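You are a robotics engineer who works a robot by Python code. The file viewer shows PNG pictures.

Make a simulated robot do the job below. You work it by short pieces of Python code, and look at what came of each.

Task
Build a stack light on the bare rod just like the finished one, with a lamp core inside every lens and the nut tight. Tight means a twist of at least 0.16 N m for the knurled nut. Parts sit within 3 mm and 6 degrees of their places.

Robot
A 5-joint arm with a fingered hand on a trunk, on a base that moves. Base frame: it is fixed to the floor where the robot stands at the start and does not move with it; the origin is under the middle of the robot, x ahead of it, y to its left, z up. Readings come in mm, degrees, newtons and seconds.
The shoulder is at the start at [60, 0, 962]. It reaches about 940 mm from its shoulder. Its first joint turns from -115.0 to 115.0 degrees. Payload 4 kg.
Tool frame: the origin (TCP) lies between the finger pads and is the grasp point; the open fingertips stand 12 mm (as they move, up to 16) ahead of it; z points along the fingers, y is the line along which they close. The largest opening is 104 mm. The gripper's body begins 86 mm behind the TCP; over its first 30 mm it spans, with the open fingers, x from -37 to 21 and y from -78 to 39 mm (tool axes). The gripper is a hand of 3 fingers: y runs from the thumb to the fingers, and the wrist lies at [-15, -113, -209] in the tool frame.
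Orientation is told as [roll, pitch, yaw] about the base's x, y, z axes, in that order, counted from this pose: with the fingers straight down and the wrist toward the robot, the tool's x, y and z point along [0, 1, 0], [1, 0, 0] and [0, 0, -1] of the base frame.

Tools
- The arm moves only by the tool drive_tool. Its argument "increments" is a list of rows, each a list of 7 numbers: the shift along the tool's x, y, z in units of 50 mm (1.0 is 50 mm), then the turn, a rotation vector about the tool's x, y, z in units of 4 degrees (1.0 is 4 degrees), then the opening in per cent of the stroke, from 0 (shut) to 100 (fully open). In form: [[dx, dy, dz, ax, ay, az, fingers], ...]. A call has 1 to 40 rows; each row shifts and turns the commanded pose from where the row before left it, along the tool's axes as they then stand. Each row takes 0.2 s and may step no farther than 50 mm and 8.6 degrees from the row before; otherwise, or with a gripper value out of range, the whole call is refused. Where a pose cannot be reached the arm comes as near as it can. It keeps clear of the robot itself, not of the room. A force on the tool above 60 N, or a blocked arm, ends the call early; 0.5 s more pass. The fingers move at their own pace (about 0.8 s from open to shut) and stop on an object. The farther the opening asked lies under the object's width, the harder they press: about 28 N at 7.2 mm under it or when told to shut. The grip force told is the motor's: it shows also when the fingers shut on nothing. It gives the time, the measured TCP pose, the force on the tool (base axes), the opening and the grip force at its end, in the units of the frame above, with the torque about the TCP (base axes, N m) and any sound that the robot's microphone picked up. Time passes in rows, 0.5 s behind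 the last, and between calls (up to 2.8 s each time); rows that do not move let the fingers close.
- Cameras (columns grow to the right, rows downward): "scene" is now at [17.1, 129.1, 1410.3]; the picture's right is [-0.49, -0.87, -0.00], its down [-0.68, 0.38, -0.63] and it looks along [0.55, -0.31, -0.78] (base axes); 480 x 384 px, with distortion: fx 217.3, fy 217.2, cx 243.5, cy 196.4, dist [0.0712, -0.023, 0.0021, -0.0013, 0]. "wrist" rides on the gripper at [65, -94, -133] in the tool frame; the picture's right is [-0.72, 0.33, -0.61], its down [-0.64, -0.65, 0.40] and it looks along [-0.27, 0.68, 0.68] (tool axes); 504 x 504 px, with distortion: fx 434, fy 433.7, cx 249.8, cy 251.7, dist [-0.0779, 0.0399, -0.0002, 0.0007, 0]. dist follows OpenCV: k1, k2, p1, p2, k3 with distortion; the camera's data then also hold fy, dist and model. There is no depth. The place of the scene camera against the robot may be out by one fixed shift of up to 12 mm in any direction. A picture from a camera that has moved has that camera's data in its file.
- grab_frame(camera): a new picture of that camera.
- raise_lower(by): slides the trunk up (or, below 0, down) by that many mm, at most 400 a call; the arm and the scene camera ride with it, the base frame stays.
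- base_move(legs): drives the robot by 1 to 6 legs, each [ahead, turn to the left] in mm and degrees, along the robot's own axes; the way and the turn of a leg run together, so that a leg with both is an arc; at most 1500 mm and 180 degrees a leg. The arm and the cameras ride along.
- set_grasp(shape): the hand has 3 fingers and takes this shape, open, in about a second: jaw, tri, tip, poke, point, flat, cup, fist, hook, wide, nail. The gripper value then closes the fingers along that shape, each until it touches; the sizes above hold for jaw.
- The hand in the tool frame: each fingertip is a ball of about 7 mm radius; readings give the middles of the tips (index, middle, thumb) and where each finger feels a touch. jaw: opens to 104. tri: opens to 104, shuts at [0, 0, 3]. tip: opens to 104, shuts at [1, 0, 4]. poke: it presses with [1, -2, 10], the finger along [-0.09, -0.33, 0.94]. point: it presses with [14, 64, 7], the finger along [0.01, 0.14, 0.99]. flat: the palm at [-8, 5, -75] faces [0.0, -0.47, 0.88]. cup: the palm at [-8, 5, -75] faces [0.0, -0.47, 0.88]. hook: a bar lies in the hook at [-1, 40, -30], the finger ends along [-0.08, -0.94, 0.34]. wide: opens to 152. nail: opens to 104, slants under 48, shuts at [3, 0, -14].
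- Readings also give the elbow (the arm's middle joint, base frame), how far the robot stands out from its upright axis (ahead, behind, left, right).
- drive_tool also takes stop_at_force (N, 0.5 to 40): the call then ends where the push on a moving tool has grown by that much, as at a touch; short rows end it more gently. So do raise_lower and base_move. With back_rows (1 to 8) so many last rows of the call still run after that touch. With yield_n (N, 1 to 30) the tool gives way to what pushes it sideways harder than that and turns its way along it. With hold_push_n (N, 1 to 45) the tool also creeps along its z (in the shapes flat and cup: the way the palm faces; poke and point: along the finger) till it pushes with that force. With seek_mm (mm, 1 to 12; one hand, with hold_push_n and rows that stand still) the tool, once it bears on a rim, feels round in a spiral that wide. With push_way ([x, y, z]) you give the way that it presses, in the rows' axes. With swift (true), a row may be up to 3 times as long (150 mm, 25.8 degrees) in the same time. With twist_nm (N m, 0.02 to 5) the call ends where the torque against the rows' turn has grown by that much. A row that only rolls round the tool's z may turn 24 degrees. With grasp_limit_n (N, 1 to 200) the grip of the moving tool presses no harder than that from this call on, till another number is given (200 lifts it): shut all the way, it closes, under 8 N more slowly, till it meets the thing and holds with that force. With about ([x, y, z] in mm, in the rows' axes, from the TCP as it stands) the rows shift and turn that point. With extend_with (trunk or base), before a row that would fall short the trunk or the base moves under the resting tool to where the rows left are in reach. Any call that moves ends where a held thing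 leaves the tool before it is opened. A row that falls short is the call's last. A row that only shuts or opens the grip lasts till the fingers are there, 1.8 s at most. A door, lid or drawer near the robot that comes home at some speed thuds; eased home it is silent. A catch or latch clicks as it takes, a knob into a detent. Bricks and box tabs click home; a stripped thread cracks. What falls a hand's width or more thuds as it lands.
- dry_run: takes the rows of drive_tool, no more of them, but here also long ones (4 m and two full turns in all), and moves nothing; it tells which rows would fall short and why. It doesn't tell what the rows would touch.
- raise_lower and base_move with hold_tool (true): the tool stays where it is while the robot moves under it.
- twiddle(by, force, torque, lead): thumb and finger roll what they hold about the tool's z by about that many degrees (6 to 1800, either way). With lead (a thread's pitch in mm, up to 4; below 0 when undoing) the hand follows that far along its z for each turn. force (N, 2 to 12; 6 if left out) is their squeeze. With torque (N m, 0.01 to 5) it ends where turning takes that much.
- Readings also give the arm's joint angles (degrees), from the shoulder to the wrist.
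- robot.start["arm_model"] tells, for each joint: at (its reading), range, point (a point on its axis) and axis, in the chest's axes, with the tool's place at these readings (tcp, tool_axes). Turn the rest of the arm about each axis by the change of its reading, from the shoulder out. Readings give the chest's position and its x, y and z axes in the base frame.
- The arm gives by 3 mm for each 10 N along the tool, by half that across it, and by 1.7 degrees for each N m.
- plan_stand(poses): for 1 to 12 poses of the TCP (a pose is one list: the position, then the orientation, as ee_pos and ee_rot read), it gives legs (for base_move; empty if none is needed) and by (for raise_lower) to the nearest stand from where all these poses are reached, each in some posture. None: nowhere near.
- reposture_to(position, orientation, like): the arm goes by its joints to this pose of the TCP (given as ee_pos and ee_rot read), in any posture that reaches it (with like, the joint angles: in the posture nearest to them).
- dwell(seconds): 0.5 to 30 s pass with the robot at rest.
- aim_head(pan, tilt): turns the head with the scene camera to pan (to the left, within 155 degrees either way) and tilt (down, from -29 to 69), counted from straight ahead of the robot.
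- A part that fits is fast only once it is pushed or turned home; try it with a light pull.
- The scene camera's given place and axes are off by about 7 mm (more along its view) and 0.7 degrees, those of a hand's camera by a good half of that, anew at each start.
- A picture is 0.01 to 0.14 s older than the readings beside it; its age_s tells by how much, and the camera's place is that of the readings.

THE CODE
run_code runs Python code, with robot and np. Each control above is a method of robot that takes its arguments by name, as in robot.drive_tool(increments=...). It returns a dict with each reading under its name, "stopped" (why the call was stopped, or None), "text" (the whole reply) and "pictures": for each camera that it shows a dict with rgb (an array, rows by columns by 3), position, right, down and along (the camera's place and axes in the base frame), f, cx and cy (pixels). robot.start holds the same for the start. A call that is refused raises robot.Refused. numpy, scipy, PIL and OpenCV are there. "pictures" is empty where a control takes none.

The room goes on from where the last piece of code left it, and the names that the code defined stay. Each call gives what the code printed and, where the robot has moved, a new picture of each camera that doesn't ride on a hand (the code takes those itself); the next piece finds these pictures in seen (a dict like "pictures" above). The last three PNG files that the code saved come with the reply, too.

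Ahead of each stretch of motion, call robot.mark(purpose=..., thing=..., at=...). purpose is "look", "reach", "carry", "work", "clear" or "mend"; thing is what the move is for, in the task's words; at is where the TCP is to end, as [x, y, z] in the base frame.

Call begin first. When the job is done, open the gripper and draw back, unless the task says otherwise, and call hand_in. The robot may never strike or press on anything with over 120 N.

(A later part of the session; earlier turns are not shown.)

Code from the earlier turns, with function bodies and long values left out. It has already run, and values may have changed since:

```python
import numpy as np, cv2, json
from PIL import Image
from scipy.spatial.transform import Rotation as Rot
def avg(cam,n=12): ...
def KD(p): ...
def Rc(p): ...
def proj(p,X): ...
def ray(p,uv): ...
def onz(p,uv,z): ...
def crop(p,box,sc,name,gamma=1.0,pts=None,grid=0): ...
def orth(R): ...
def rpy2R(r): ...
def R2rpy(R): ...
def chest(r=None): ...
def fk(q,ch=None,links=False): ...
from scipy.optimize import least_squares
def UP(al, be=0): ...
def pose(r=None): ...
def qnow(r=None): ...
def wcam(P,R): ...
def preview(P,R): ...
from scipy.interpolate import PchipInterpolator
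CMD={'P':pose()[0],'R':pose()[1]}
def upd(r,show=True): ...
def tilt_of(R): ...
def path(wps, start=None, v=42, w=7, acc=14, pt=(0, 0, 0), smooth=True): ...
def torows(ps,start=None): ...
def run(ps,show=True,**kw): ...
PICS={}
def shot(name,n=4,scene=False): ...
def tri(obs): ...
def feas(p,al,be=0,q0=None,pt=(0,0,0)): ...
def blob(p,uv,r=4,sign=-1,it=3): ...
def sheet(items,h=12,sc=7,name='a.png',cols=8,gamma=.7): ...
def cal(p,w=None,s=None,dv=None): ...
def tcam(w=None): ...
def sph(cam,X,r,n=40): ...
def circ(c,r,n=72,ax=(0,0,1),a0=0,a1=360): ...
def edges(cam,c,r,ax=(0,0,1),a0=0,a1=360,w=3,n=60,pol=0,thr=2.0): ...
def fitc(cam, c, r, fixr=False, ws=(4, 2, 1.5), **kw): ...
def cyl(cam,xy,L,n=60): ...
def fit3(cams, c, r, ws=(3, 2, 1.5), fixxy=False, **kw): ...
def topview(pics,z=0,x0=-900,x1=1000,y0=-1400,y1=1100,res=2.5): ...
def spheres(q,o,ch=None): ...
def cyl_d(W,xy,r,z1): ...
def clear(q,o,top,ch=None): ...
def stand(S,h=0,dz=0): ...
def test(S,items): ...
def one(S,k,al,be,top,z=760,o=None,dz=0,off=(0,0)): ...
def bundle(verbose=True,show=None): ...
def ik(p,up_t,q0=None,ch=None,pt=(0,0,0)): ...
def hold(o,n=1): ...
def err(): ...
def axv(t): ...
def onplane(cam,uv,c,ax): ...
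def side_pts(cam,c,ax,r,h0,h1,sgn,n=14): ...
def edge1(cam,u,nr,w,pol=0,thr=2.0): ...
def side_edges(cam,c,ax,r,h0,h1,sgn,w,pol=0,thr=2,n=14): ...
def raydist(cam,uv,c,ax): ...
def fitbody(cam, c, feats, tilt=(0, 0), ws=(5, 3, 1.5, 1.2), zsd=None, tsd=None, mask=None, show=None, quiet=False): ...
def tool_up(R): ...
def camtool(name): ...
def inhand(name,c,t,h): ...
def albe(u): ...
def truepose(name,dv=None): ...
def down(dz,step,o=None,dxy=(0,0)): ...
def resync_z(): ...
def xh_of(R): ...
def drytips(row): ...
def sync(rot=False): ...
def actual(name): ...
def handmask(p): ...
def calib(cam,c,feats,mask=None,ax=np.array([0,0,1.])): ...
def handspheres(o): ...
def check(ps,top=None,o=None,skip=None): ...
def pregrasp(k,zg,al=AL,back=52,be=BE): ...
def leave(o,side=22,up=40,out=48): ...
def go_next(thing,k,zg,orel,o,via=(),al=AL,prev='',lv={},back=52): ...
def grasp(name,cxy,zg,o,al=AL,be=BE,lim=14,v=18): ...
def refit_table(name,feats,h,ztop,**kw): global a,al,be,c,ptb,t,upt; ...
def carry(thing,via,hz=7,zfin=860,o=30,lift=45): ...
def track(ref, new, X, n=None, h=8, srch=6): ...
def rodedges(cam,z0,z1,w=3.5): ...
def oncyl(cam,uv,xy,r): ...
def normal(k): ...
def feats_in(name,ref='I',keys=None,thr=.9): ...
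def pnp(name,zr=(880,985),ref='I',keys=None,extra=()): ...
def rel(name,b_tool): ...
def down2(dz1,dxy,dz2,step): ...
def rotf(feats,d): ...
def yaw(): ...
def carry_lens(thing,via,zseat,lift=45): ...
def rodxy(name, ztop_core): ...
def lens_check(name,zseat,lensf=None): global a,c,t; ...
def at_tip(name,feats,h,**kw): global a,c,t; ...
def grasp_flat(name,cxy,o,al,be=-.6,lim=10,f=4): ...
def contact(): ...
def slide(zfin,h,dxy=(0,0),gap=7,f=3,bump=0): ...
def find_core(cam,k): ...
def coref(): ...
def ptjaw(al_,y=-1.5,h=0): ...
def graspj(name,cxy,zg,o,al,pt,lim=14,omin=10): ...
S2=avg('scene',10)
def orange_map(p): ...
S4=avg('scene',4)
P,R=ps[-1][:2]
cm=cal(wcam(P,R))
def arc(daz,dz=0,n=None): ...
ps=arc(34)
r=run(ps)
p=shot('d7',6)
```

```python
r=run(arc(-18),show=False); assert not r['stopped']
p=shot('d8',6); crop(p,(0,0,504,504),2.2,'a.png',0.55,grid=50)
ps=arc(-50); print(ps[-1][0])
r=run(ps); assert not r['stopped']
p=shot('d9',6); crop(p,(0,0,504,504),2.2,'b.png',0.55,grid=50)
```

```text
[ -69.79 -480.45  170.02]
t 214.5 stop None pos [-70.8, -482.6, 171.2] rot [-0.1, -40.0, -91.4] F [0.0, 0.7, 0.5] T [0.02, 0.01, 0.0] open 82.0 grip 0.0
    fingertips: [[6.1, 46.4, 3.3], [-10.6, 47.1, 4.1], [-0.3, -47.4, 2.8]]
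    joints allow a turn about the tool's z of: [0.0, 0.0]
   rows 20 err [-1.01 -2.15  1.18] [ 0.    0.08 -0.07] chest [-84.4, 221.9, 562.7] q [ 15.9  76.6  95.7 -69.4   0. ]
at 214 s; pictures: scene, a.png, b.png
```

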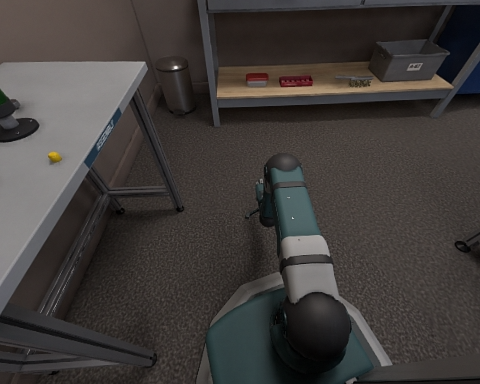

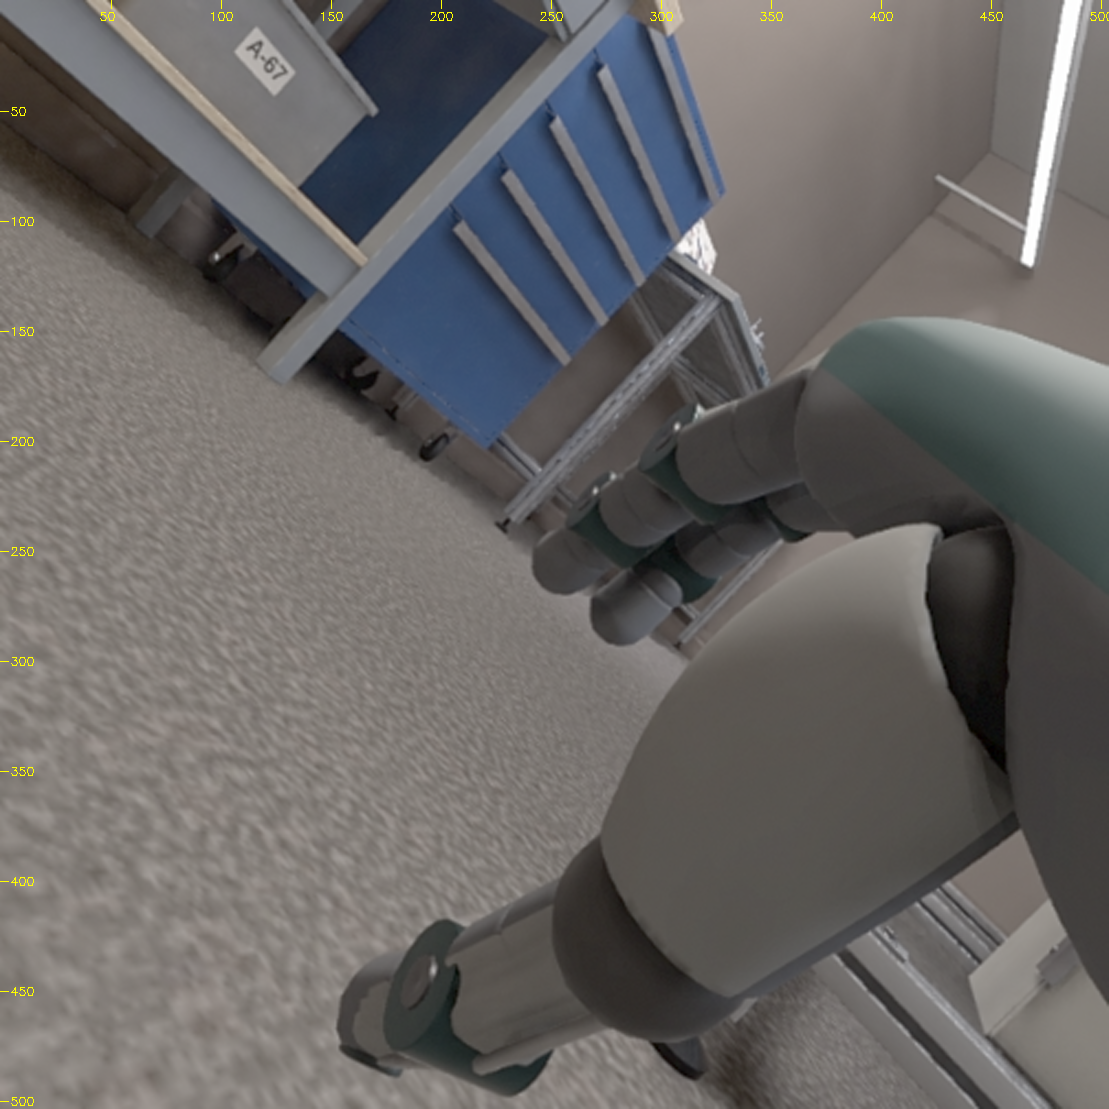

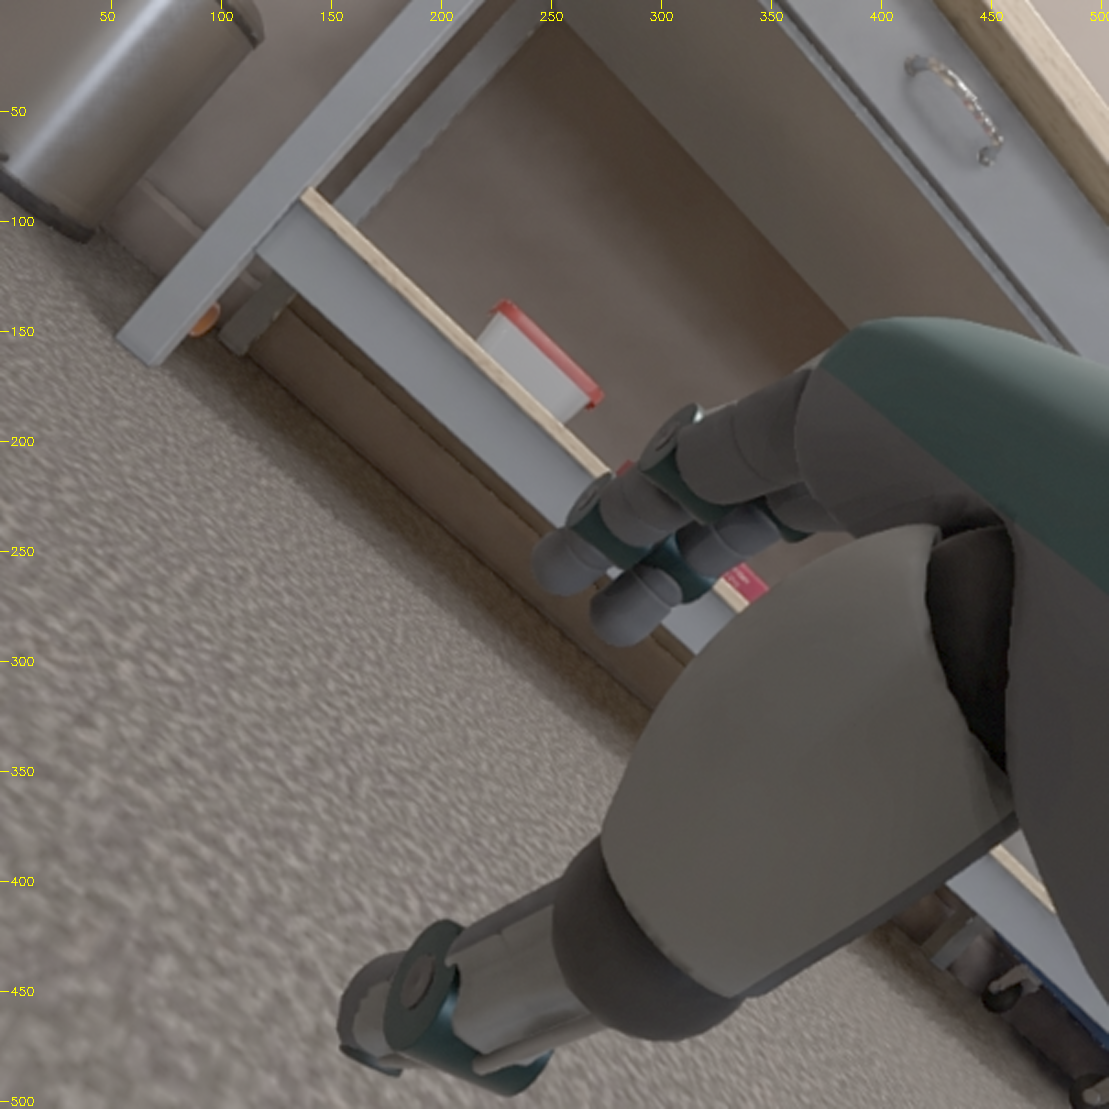

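```python
cam=cal(PICS['d9']); print(cam['position'])
S5=avg('scene',10); PICS['S5']=S5; PICS['S4']=S4; PICS['S2']=S2
a_=crop(cam,(40,100,140,180),8,None,0.55,grid=10)
b_=crop(S5,(150,50,250,130),8,None,0.55,grid=10)
c_=crop(S4,(160,95,260,175),8,None,0.55,grid=10)
d_=crop(PICS['d1'],(280,60,480,220),4,None,0.55,grid=20)
Image.fromarray(np.vstack([np.hstack([a_,b_]),np.hstack([c_,d_])])).save('a.png')
for z in (15,28): print(z,onz(cam,[(91,143.5)],z))
print('front leg',onz(cam,[(53.5,153),(72,165.5)],0),'back leg',onz(cam,[(99,153),(111,160)],0),'bin',onz(cam,[(40,109)],0),'skirting',onz(cam,[(70,126),(200,237)],0))
print('S5 leg',onz(S5,[(216.5,126)],0),'bin',onz(S5,[(182,114),(170,108),(194,107)],0))
print('S4 leg',onz(S4,[(221,164)],0),'bin',onz(S4,[(191,152),(179,146),(203,145)],0))
```

```text
[  -3.54 -331.14  210.02]
15 [[  178.64 -1795.63    15.  ]]
28 [[  166.5 -1698.     28. ]]
front leg [[  172.17 -1368.42     0.  ]
 [  128.78 -1396.68     0.  ]] back leg [[  148.05 -1860.72     0.  ]
 [  109.32 -1928.2      0.  ]] bin [[  342.57 -1736.94     0.  ]] skirting [[  276.8  -1891.48     0.  ]
 [ -313.38 -1944.22     0.  ]]
S5 leg [[  130.35 -1388.01     0.  ]] bin [[  426.03 -1597.62     0.  ]
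 [  540.02 -1707.42     0.  ]
 [  327.95 -1710.69     0.  ]]
S4 leg [[  126.25 -1372.61     0.  ]] bin [[  423.32 -1581.23     0.  ]
 [  551.9  -1690.37     0.  ]
 [  305.3  -1686.93     0.  ]]
at 214 s; pictures: a.png
```

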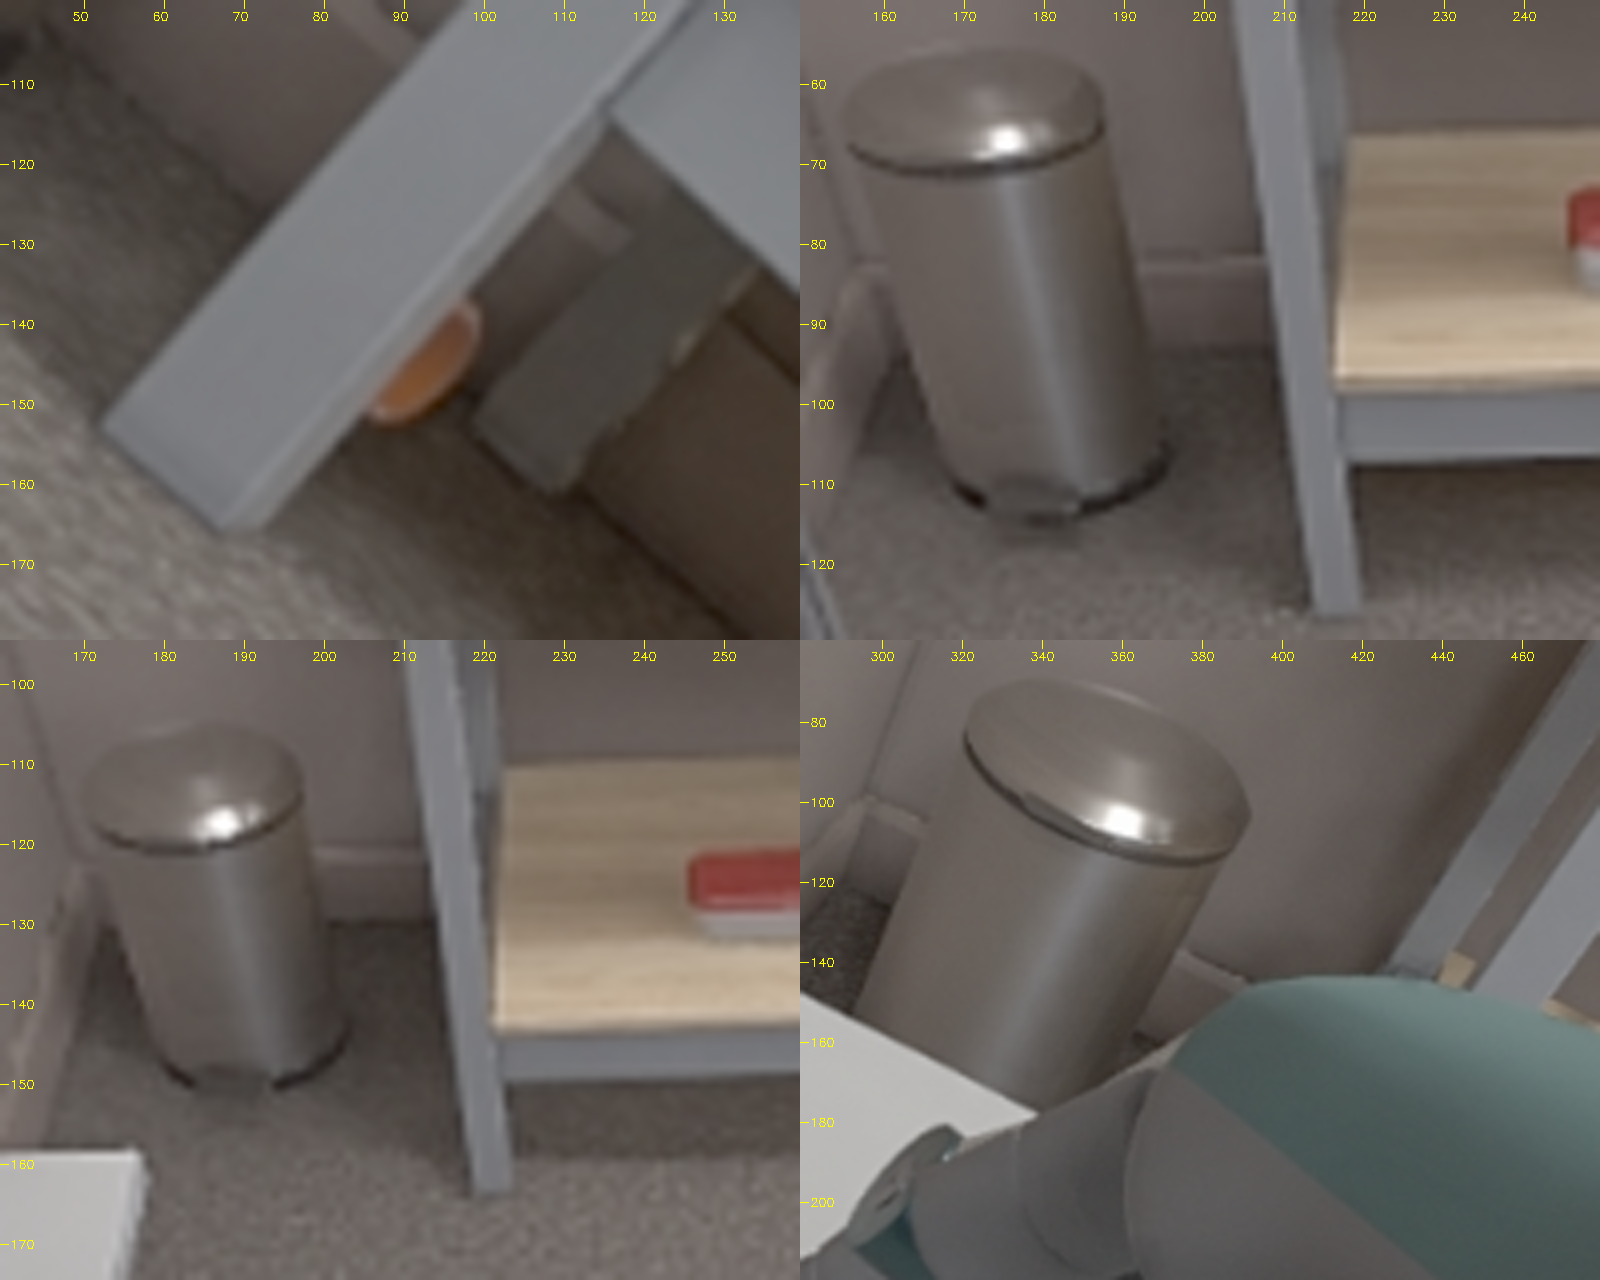

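```python
print('bench top corner',tri([(S4,(197.5,66.5)),(S2,(440,129))]))
print('bench leg',tri([(S4,(221,164)),(S5,(216.5,126)),(S2,(392,219))]))
print('table leg',onz(S5,[(181,209)],0),onz(S4,[(193.5,243)],0))
crop(S2,(360,100,480,240),6,'a.png',.6,grid=10)
def jpath(qs,o,v=7.5):
    q0,_=ik(CMD['P'],CMD['R'].T@[0,0,1.],qnow()); W=np.array([q0]+[np.array(q,float) for q in qs])
    s=np.r_[0,np.cumsum(np.abs(np.diff(W,axis=0)).max(1))]; f=PchipInterpolator(s,W); ss=np.linspace(0,s[-1],400); PR=[fk(f(x)) for x in ss]
    dl=np.array([max(np.linalg.norm(b[0]-a[0])/42,np.degrees(Rot.from_matrix(a[1].T@b[1]).magnitude())/v) for a,b in zip(PR,PR[1:])]); T=np.r_[0,np.cumsum(dl)]
    n=int(T[-1]*1.15)+2; u=np.linspace(0,1,n+1)[1:]; k=.13
    w=np.where(u<k,u*u/(2*k),np.where(u>1-k,1-k-(1-u)**2/(2*k),u-k/2))/(1-k)
    return [(*fk(f(np.interp(x*T[-1],T,ss))),o) for x in w]
for q in ([0,-12,143,35,0],[0,0,143,30,0],[0,10,143,20,0]):
    P,R,L=fk(q,links=True); print(q,P,np.linalg.norm((P-chest()[0])[:2]),tilt_of(R),L[2],L[3])
```

```text
bench top corner (array([  200.06, -1336.6 ,   874.16]), array([15.83, 15.83]))
bench leg (array([  133.44, -1286.26,   118.32]), array([33.93, 47.32, 80.74]))
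table leg [[ 346.37 -550.36    0.  ]] [[ 343.7  -546.38    0.  ]]
[0, -12, 143, 35, 0] [  16.1  -104.17  461.04] 341.20119722032916 (np.float64(-0.004147875816176931), np.float64(-23.00923595825577)) [-77.73 196.69 902.52] [ -4.24 -86.1  698.05]
[0, 0, 143, 30, 0] [ 14.44 -97.8  403.41] 334.63190258186665 (np.float64(-0.0041358111718072), np.float64(-30.009235943440803)) [-59.78 127.61 902.15] [   1.41 -107.85  641.4 ]
[0, 10, 143, 20, 0] [  16.8  -106.88  353.46] 344.00604562331495 (np.float64(-0.004135811171805739), np.float64(-30.00923594344078)) [-45.1   71.13 890.5 ] [   3.77 -116.94  591.46]
at 214 s; pictures: a.png
```

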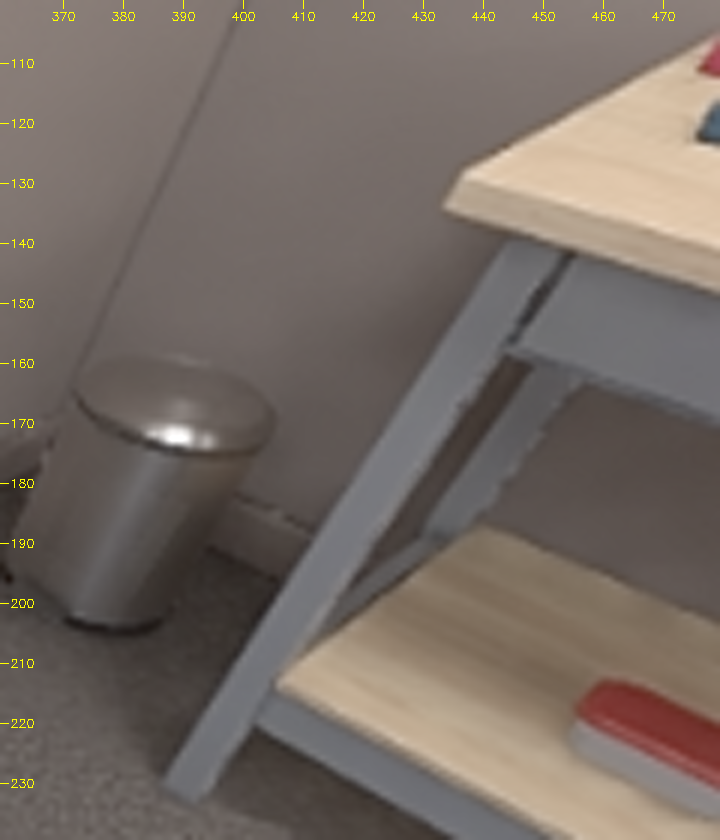

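```python
ps=jpath([[0,-3,143,30,0]],76); print(len(ps),robot.dry_run(increments=torows(ps))['text'])
robot.mark(purpose='mend',thing='orange lens',at=[260,-1290,420])
r=run(ps); assert not r['stopped']; print(r['stands out'],r['robot x, y, heading'])
r=upd(robot.base_move(legs=[[200,-14],[740,0]])); print(r['robot x, y, heading'],r['stands out'])
```

```text
15 every row is in reach
fingertips at the last pose, as now bent (base frame): [[33.0, -143.0, 393.0], [16.0, -147.0, 393.0], [6.0, -64.0, 437.0]]
t 217.9 stop None pos [16.4, -105.8, 417.6] rot [0.0, 27.0, -75.3] F [-0.2, -0.4, -0.7] T [0.0, -0.03, 0.04] open 82.0 grip 0.1
    fingertips: [[6.1, 46.4, 3.3], [-10.6, 47.1, 4.1], [-0.3, -47.4, 2.8]]
    joints allow a turn about the tool's z of: [0.0, 0.0]
   rows 15 err [-0.04 -0.29 -0.38] [-0.01 -0.01  0.13] chest [-84.4, 221.8, 562.7] q [ -0.4  -3.1 143.   30.1   0.3]
[425.0, 286.0, 326.0, 326.0] [-84.2, 218.9, -75.7]
t 223.0 stop None pos [-49.4, -1064.2, 417.6] rot [0.2, 27.2, -90.4] F [0.5, -0.3, 0.2] T [0.02, 0.02, -0.01] open 82.0 grip 0.1
    fingertips: [[6.1, 46.4, 3.3], [-10.6, 47.1, 4.1], [-0.3, -47.4, 2.8]]
[-63.7, -721.7, -90.5] [425.0, 286.0, 326.0, 326.0]
at 223 s; pictures: scene
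```

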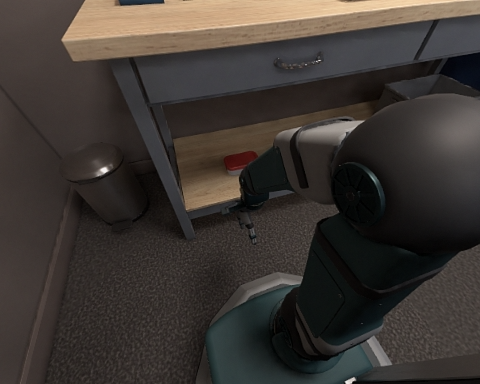

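```python
r=upd(robot.base_move(legs=[[375,89],[155,0],[40,-98]])); print(r['robot x, y, heading'],r['stands out'],r['chest position'])
r=upd(robot.aim_head(pan=-15,tilt=50))
CMD['P'],CMD['R']=pose(); sync(True)
S6=avg('scene',8); PICS['S6']=S6; print(S6['position']); crop(S6,(120,60,360,300),4,'a.png',0.55,grid=20)
p=shot('e1',4); crop(p,(0,0,504,504),2,'b.png',0.55,grid=50)
```

```text
t 233.6 stop stopped in leg 2: the robot was blocked (the scanner: something stands in an arm's way); the commanded pose is now the measured one pos [658.1, -959.9, 416.0] rot [0.0, 27.0, -1.6] F [0.0, -0.8, 0.0] T [-0.02, 0.01, 0.01] open 81.8 grip 0.0
    fingertips: [[6.1, 46.4, 3.3], [-10.6, 47.1, 4.1], [-0.3, -47.4, 2.8]]
    stops so far: 1
    stopped in leg 2: the robot was blocked (the scanner: something stands in an arm's way); the commanded pose is now the measured one
[319.5, -964.5, -1.8] [425.0, 286.0, 326.0, 326.0] [317.4, -965.9, 561.5]
t 234.7 stop None pos [658.1, -959.9, 416.0] rot [0.0, 27.0, -1.6] F [-0.3, 0.4, 0.9] T [0.0, -0.02, -0.01] open 81.8 grip 0.0
    fingertips: [[6.1, 46.4, 3.3], [-10.6, 47.1, 4.1], [-0.3, -47.4, 2.8]]
    stops so far: 1
[ 347.9 -817.1 1011.6]
at 235 s; pictures: scene, a.png, b.png
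```

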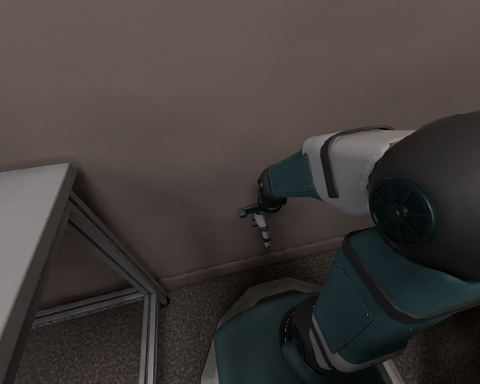

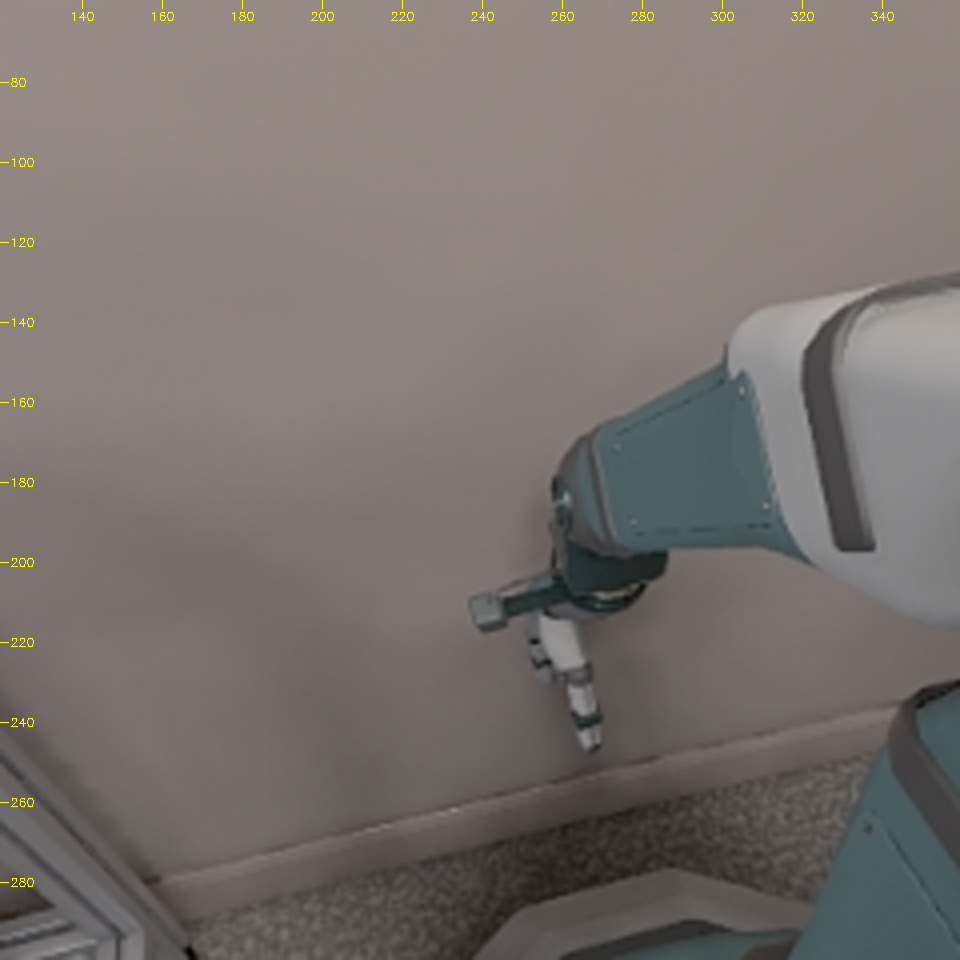

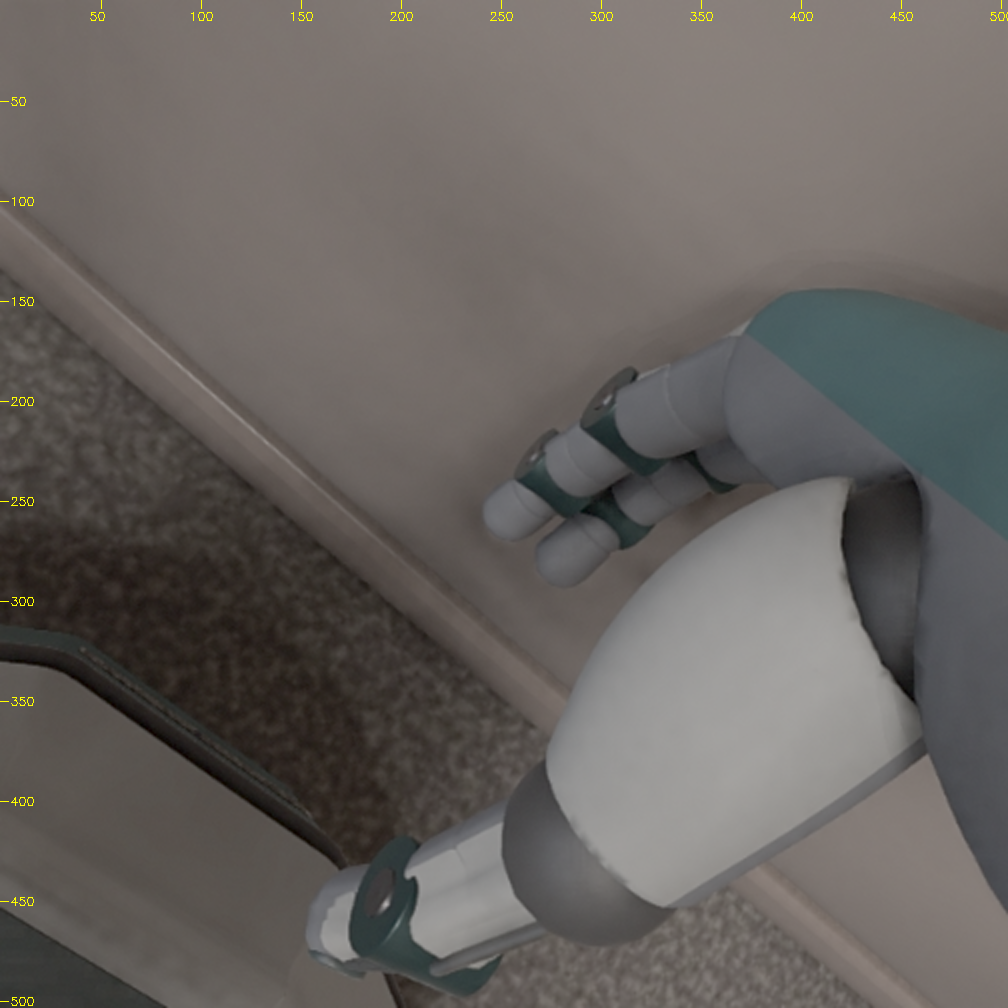

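```python
r=upd(robot.base_move(legs=[[0,-86]])); print(r['robot x, y, heading'],r['chest position'])
CMD['P'],CMD['R']=pose(); sync(True)
S6=avg('scene',8); PICS['S6']=S6; print(S6['position']); crop(S6,(120,40,360,280),4,'a.png',0.55,grid=20)
p=shot('e1',4); crop(p,(0,0,504,504),2,'b.png',0.55,grid=50)
```

```text
t 238.7 stop None pos [340.6, -1306.9, 416.5] rot [0.1, 27.0, -88.7] F [0.0, -0.7, -1.1] T [-0.01, 0.0, 0.03] open 81.8 grip 0.1
    fingertips: [[6.1, 46.4, 3.3], [-10.6, 47.1, 4.1], [-0.3, -47.4, 2.8]]
    stops so far: 1
[315.5, -968.1, -88.9] [317.0, -966.0, 561.5]
[ 466.5 -989.5 1011.6]
at 239 s; pictures: scene, a.png, b.png
```

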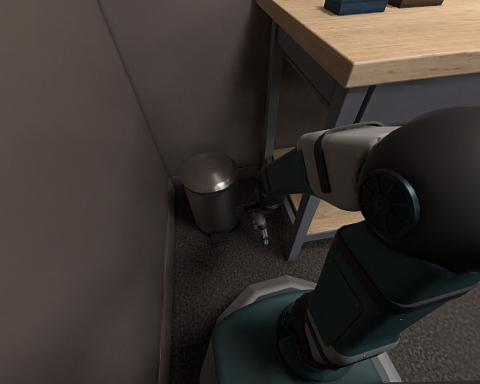

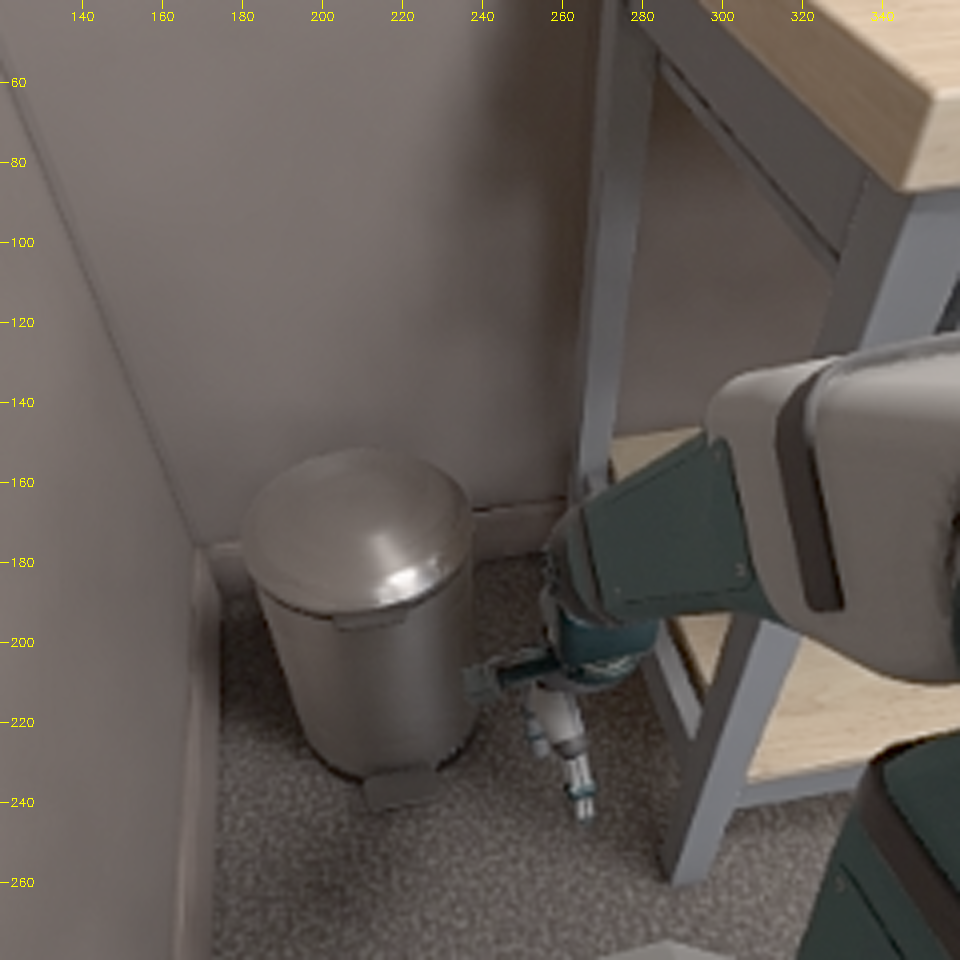

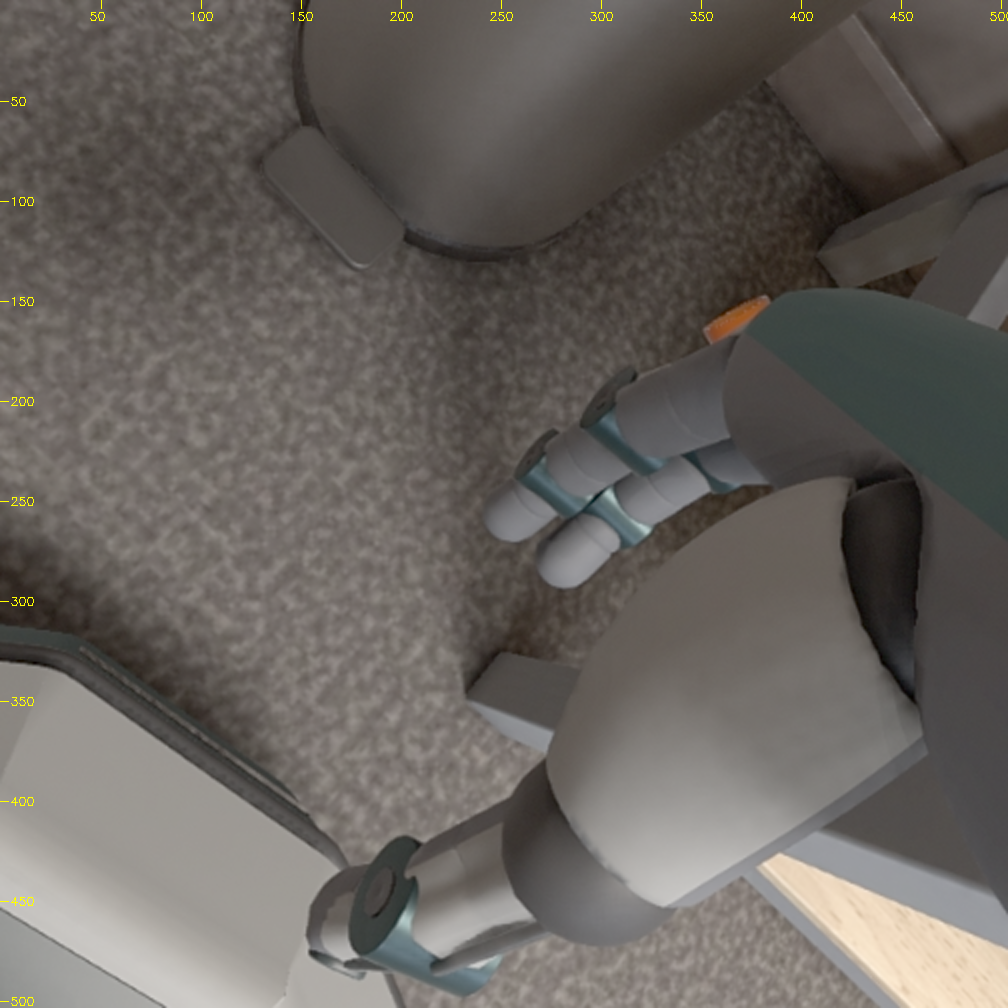

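```python
cam=cal(PICS['e1']); print(cam['position'])
print('front leg',onz(cam,[(232,347),(250,326)],0),'back leg',onz(cam,[(408,128),(417,143)],0),'skirt',onz(cam,[(384,42),(435,105)],0))
bp=onz(cam,[(147,40),(152,60),(202,121),(230,129),(260,128),(280,117)],8)[:,:2]
s=least_squares(lambda x:np.linalg.norm(bp-x[:2],axis=1)-x[2],[430,-1700,115]); print('bin',s.x,'pedal',onz(cam,[(131,82),(180,134)],25))
print('lens',onz(cam,[(368,158)],28),tri([(cam,(369,161)),(cal(PICS['d9']),(89,141.5))]))
BIN=s.x
print('bin top',[ (z,onz(S6,[(181,175),(237,172)],z)) for z in (380,420)])
print('rail',[ (z,onz(S6,[(292,222),(285,205),(273,157)],z)) for z in (150,215)])
print('top corner',[(z,onz(S6,[(346,87),(352,63)],z)) for z in (840,880)])
crop(cam,(330,100,504,200),6,'a.png',.55,grid=10)
```

```text
[  403.53 -1283.75   573.58]
front leg [[  174.07 -1358.35     0.  ]
 [  171.13 -1397.79     0.  ]] back leg [[  151.75 -1856.16     0.  ]
 [  120.22 -1850.16     0.  ]] skirt [[  286.44 -1941.5      0.  ]
 [  134.16 -1943.76     0.  ]]
bin [  456.83 -1683.2    121.27] pedal [[  512.6  -1527.41    25.  ]
 [  423.32 -1523.42    25.  ]]
lens [[  190.35 -1723.11    28.  ]] (array([  180.78, -1726.22,    23.25]), array([3.08, 3.08]))
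bin top [(380, array([[  560.83, -1676.67,   380.  ],
       [  333.8 , -1639.56,   380.  ]])), (420, array([[  554.85, -1633.15,   420.  ],
       [  342.2 , -1598.39,   420.  ]]))]
rail [(150, array([[  109.73, -1484.16,   150.  ],
       [  105.17, -1586.68,   150.  ],
       [   43.6 , -1951.79,   150.  ]])), (215, array([[  136.64, -1446.84,   215.  ],
       [  132.43, -1541.63,   215.  ],
       [   75.5 , -1879.19,   215.  ]]))]
top corner [(840, array([[  202.34, -1325.11,   840.  ],
       [  136.67, -1416.44,   840.  ]])), (880, array([[  263.91, -1246.88,   880.  ],
       [  213.55, -1316.92,   880.  ]]))]
at 239 s; pictures: a.png
```

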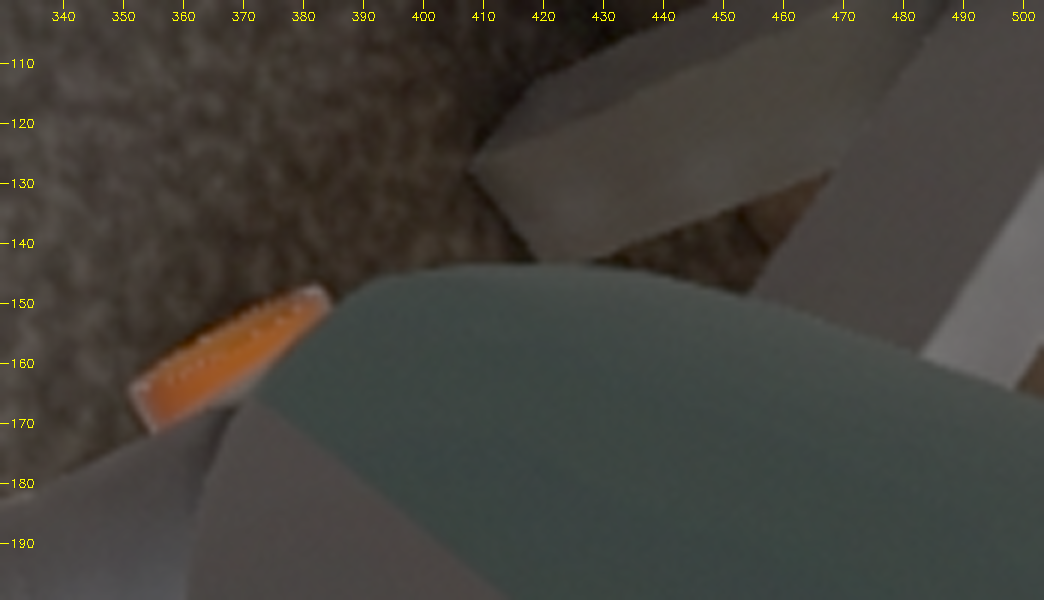

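```python
OL=np.array([176,-1728,27.7]); OAX=-25.
def box_d(W,lo,hi,Rm,org):
    L=(W[:,:3]-org)@Rm; d=np.maximum(np.maximum(np.array(lo)-L,L-np.array(hi)),0); return np.linalg.norm(d,axis=1)-W[:,3]
RB=Rot.from_euler('z',-2.55,degrees=True).as_matrix(); OB=np.array([174.,-1358,0])
def room(W):
    return dict(rail=box_d(W,(-1800,-540,144),(0,0,232),RB,OB).min(),leg=min(box_d(W,(-42,-42,0),(0,0,850),RB,OB).min(),box_d(W,(-42,-540,0),(0,-498,850),RB,OB).min()),
      top=min(box_d(W,(-1800,-600,830),(35,40,890),RB,OB).min(),box_d(W,(-1800,-540,700),(0,0,850),RB,OB).min()),bin=cyl_d(W,BIN,125,430).min(),floor=(W[:,2]-W[:,3]).min(),wall=(765-W[:,0]-W[:,3]).min())
OCC=np.zeros((504,504),np.uint8)
cv2.fillPoly(OCC,[np.array([(238,255),(262,215),(312,182),(365,168),(395,143),(450,145),(504,165),(504,504),(380,440),(300,475),(245,498),(150,485),(150,450),(200,415),(250,395),(272,375),(290,310),(270,295)])],1)
def show_room(ps):
    q=None; rs=[]
    for P,R,o in ps:
        q,e=ik(P,R.T@[0,0,1.],q); rs.append(room(spheres(q,o*1.04)))
    print({k:int(min(x[k] for x in rs)) for k in rs[0]})
res=[]
for S in ((318,-1026),(380,-1050),(420,-1060)):
  ch=stand(S,-100,487-961.8)
  for al_ in (-40,-30,-20,-10,0,10):
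    for be_ in (0,12,22):
        q,e=ik(OL,UP(al_,be_),np.array([5,70,60,0,al_*1.4]),ch,pt=(-2,-1,3.5))
        if e>.5: print(S,al_,be_,'miss',e);continue
        P,R=fk(q,ch); ax=np.array([np.cos(np.radians(OAX)),np.sin(np.radians(OAX)),0]); rm=room(spheres(q,70,ch))
        print(S,al_,be_,'misalign',np.degrees(np.arcsin(R[:,1]@ax)).round(),'x-ax',np.degrees(np.arcsin(R[:,2]@ax)).round(),{k:int(v) for k,v in rm.items() if v<40})
```

```text
(318, -1026) -40 0 misalign 56.0 x-ax -21.0 {'rail': 16, 'leg': 20, 'floor': 14}
(318, -1026) -40 12 misalign 49.0 x-ax -17.0 {'rail': 15, 'leg': 18, 'floor': 9}
(318, -1026) -40 22 misalign 43.0 x-ax -13.0 {'rail': 16, 'leg': 17, 'floor': 2}
(318, -1026) -30 0 misalign 48.0 x-ax -19.0 {'rail': 8, 'leg': 16, 'floor': 15}
(318, -1026) -30 12 misalign 42.0 x-ax -14.0 {'rail': 6, 'leg': 14, 'floor': 10}
(318, -1026) -30 22 misalign 37.0 x-ax -10.0 {'rail': 9, 'leg': 13, 'floor': 3}
(318, -1026) -20 0 misalign 39.0 x-ax -15.0 {'rail': 0, 'leg': 12, 'floor': 16}
(318, -1026) -20 12 misalign 33.0 x-ax -10.0 {'rail': -1, 'leg': 10, 'floor': 10}
(318, -1026) -20 22 misalign 29.0 x-ax -6.0 {'rail': 0, 'leg': 9, 'floor': 3}
(318, -1026) -10 0 misalign 26.0 x-ax -9.0 {'rail': -11, 'leg': 6, 'floor': 17}
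(318, -1026) -10 12 misalign 23.0 x-ax -4.0 {'rail': -9, 'leg': 5, 'floor': 10}
(318, -1026) -10 22 misalign 21.0 x-ax -1.0 {'rail': -6, 'leg': 5, 'floor': 3}
(318, -1026) 0 0 misalign 13.0 x-ax -0.0 {'rail': -22, 'leg': 0, 'floor': 19}
(318, -1026) 0 12 misalign 12.0 x-ax 3.0 {'rail': -17, 'leg': 1, 'floor': 11}
(318, -1026) 0 22 misalign 12.0 x-ax 5.0 {'rail': -12, 'leg': 1, 'floor': 4}
(318, -1026) 10 0 misalign -1.0 x-ax 10.0 {'rail': -30, 'leg': -5, 'floor': 17}
(318, -1026) 10 12 misalign 1.0 x-ax 10.0 {'rail': -29, 'leg': -2, 'floor': 11}
(318, -1026) 10 22 misalign 3.0 x-ax 11.0 {'rail': -26, 'leg': -2, 'floor': 4}
(380, -1050) -40 0 misalign 51.0 x-ax -24.0 {'rail': 24, 'floor': 14}
(380, -1050) -40 12 misalign 44.0 x-ax -20.0 {'rail': 25, 'floor': 9}
(380, -1050) -40 22 misalign 39.0 x-ax -16.0 {'rail': 30, 'floor': 2}
(380, -1050) -30 0 misalign 43.0 x-ax -21.0 {'rail': 15, 'floor': 15}
(380, -1050) -30 12 misalign 37.0 x-ax -17.0 {'rail': 15, 'floor': 10}
(380, -1050) -30 22 misalign 32.0 x-ax -13.0 {'rail': 19, 'floor': 3}
(380, -1050) -20 0 misalign 33.0 x-ax -17.0 {'rail': 5, 'floor': 16}
(380, -1050) -20 12 misalign 28.0 x-ax -12.0 {'rail': 7, 'leg': 39, 'floor': 10}
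(380, -1050) -20 22 misalign 24.0 x-ax -9.0 {'rail': 10, 'leg': 39, 'floor': 3}
(380, -1050) -10 0 misalign 21.0 x-ax -9.0 {'rail': -6, 'leg': 35, 'floor': 17}
(380, -1050) -10 12 misalign 18.0 x-ax -6.0 {'rail': -1, 'leg': 35, 'floor': 10}
(380, -1050) -10 22 misalign 16.0 x-ax -3.0 {'rail': 3, 'leg': 35, 'floor': 3}
(380, -1050) 0 0 misalign 7.0 x-ax 0.0 {'rail': -20, 'leg': 29, 'floor': 19}
(380, -1050) 0 12 misalign 7.0 x-ax 1.0 {'rail': -13, 'leg': 30, 'bin': 38, 'floor': 11}
(380, -1050) 0 22 misalign 7.0 x-ax 3.0 {'rail': -8, 'leg': 31, 'bin': 39, 'floor': 4}
(380, -1050) 10 0 misalign -7.0 x-ax 10.0 {'rail': -29, 'leg': 24, 'floor': 17}
(380, -1050) 10 12 misalign -4.0 x-ax 9.0 {'rail': -29, 'leg': 26, 'floor': 11}
(380, -1050) 10 22 misalign -2.0 x-ax 9.0 {'rail': -22, 'leg': 27, 'floor': 4}
(420, -1060) -40 0 misalign 47.0 x-ax -26.0 {'rail': 29, 'floor': 14}
(420, -1060) -40 12 misalign 41.0 x-ax -22.0 {'rail': 31, 'floor': 9}
(420, -1060) -40 22 misalign 36.0 x-ax -18.0 {'rail': 36, 'floor': 2}
(420, -1060) -30 0 misalign 40.0 x-ax -23.0 {'rail': 20, 'floor': 15}
(420, -1060) -30 12 misalign 34.0 x-ax -18.0 {'rail': 21, 'floor': 10}
(420, -1060) -30 22 misalign 29.0 x-ax -15.0 {'rail': 25, 'floor': 3}
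(420, -1060) -20 0 misalign 30.0 x-ax -17.0 {'rail': 8, 'floor': 16}
(420, -1060) -20 12 misalign 25.0 x-ax -13.0 {'rail': 12, 'bin': 38, 'floor': 10}
(420, -1060) -20 22 misalign 21.0 x-ax -10.0 {'rail': 16, 'bin': 38, 'floor': 3}
(420, -1060) -10 0 misalign 18.0 x-ax -10.0 {'rail': -2, 'bin': 34, 'floor': 17}
(420, -1060) -10 12 misalign 15.0 x-ax -7.0 {'rail': 3, 'bin': 32, 'floor': 10}
(420, -1060) -10 22 misalign 13.0 x-ax -5.0 {'rail': 8, 'bin': 32, 'floor': 3}
(420, -1060) 0 0 misalign 4.0 x-ax 0.0 {'rail': -21, 'bin': 35, 'floor': 19}
(420, -1060) 0 12 misalign 4.0 x-ax 1.0 {'rail': -13, 'bin': 31, 'floor': 11}
(420, -1060) 0 22 misalign 4.0 x-ax 1.0 {'rail': -6, 'bin': 30, 'floor': 4}
(420, -1060) 10 0 misalign -10.0 x-ax 10.0 {'rail': -29, 'floor': 17}
(420, -1060) 10 12 misalign -7.0 x-ax 8.0 {'rail': -29, 'bin': 34, 'floor': 11}
(420, -1060) 10 22 misalign -5.0 x-ax 8.0 {'rail': -20, 'bin': 32, 'floor': 4}
at 239 s; pictures: none, as the robot has not moved
```

```python
r=upd(robot.base_move(legs=[[0,45],[85,0]])); print(r['robot x, y, heading'],r['chest position'],r['trunk travel left (down, up)'])
r=upd(robot.raise_lower(by=-70)); print(r['chest position'],r['trunk travel left (down, up)'])
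CMD['P'],CMD['R']=pose(); sync(True)
cp,cR=chest(); S=cp+cR@[60,0,0]; print('S',S)
for al_,be_,back,up in ((-20,18,70,40),(-25,18,60,60),(-30,15,60,70),(-20,18,40,80)):
    q,e=ik(OL,UP(al_,be_),np.array([60,70,60,0,al_*1.4]),pt=(-2,-1,3.5)); P,R=fk(q); pg=P-back*R[:,2]+[0,0,up]
    P,R,q=feas(pg,al_,be_,q); cm=cal(wcam(P,R)); ax=np.array([np.cos(np.radians(OAX)),np.sin(np.radians(OAX)),0])
    u=np.vstack([proj(cm,circ(OL+s*16.8*ax,27.7,24,ax+[0,0,1e-3])) for s in(-1,1)]); ui=np.clip(u.round().astype(int),0,503)
    print(al_,be_,pg,q,'px',u.mean(0),'hidden',OCC[ui[:,1],ui[:,0]].mean().round(2),{k:int(v) for k,v in room(spheres(q,76)).items()})
```

```text
t 241.9 stop None pos [633.9, -1253.1, 416.5] rot [0.1, 27.0, -44.3] F [0.3, 0.2, 0.4] T [0.0, -0.03, -0.01] open 81.8 grip 0.0
    fingertips: [[6.1, 46.4, 3.3], [-10.6, 47.1, 4.1], [-0.3, -47.4, 2.8]]
    stops so far: 1
[376.8, -1025.3, -44.4] [376.2, -1024.8, 561.9] [-75.0, 915.0]
t 243.3 stop None pos [633.3, -1253.1, 346.4] rot [0.1, 26.9, -44.3] F [-0.3, -0.6, -0.1] T [-0.02, -0.04, 0.0] open 81.8 grip 0.0
    fingertips: [[6.1, 46.4, 3.3], [-10.6, 47.1, 4.1], [-0.3, -47.4, 2.8]]
    stops so far: 1
[376.3, -1025.4, 491.5] [-5.0, 985.0]
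S [  419.19 -1067.36   491.5 ]
-20 18 [  203.45 -1708.41   133.05] [ 64.26  64.93  91.97 -35.05 -22.51] px [ 90.23 402.66] hidden 0.0 {'rail': 26, 'leg': 70, 'top': 107, 'bin': 32, 'floor': 107, 'wall': 279}
-25 18 [  203.66 -1709.82   141.94] [ 63.91  64.15  93.09 -37.08 -27.7 ] px [ 62.26 402.95] hidden 0.0 {'rail': 30, 'leg': 72, 'top': 106, 'bin': 35, 'floor': 116, 'wall': 279}
-30 15 [  207.23 -1710.26   150.11] [ 63.25  62.76  93.83 -35.77 -34.21] px [ 43.37 394.53] hidden 0.0 {'rail': 30, 'leg': 77, 'top': 106, 'bin': 38, 'floor': 127, 'wall': 279}
-20 18 [  193.   -1716.9    146.23] [ 64.86  63.97  90.45 -32.57 -22.51] px [ 52.14 410.23] hidden 0.0 {'rail': 16, 'leg': 65, 'top': 101, 'bin': 33, 'floor': 121, 'wall': 279}
at 243 s; pictures: scene
```

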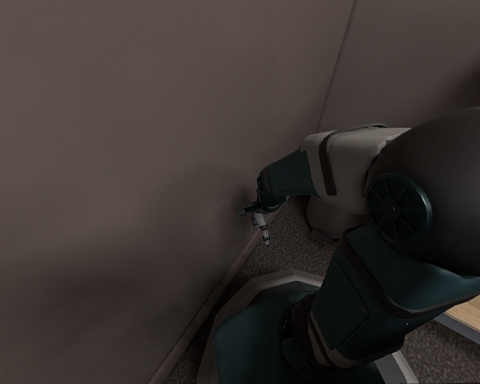

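```python
_,_,qL=feas([218,-1655,135],-20,12,np.array([62,60,95,-30,-22.]))
_,_,qM=feas([300,-1440,270],-8,0,np.array([62,30,130,-10,-10.]))
ps=jpath([[42,2,141,16,0],qM,qL],76); print(len(ps),qM,qL); show_room(ps); print(robot.dry_run(increments=torows(ps))['text'])
```

```text
21 [ 64.35  16.74 145.54 -20.01 -13.14] [ 64.42  59.14 102.48 -34.1  -24.94]
{'rail': 40, 'leg': 71, 'top': 89, 'bin': 53, 'floor': 114, 'wall': 64}
every row is in reach
fingertips at the last pose, as now bent (base frame): [[223.0, -1702.0, 139.0], [207.0, -1701.0, 145.0], [216.0, -1610.0, 123.0]]
at 243 s; pictures: scene
```

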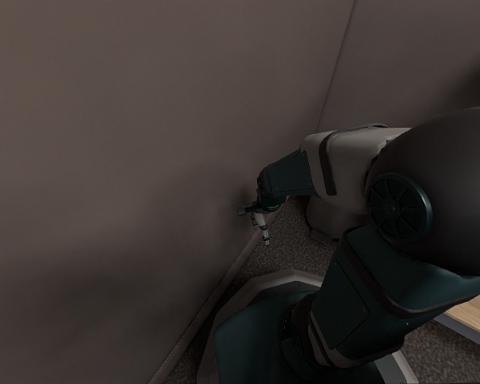

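```python
robot.mark(purpose='mend',thing='orange lens',at=[176,-1728,28])
r=run(ps); assert not r['stopped']
p=shot('e2',6); cam=cal(p)
def ring(cam,c,azd,n=40):
    ax=np.array([np.cos(np.radians(azd)),np.sin(np.radians(azd)),1e-4]); return np.vstack([proj(cam,circ(c+s*16.8*ax,27.7,n,ax)) for s in(-1,1)])
crop(p,(0,0,504,504),2,'a.png',0.55,grid=50,pts=ring(cam,OL,OAX))
```

```text
t 247.9 stop None pos [217.3, -1653.7, 132.4] rot [-19.8, -12.1, -88.9] F [0.1, 0.1, -0.2] T [0.0, 0.03, -0.03] open 81.8 grip 0.0
    fingertips: [[6.1, 46.4, 3.3], [-10.6, 47.1, 4.1], [-0.3, -47.4, 2.8]]
    joints allow a turn about the tool's z of: [0.0, 0.0]
    stops so far: 1
   rows 21 err [-0.7  1.3 -2.6] [-0.1  -0.2  -0.21] chest [376.2, -1025.5, 491.5] q [ 64.5  59.3 102.4 -34.2 -24.7]
at 248 s; pictures: scene, a.png
```

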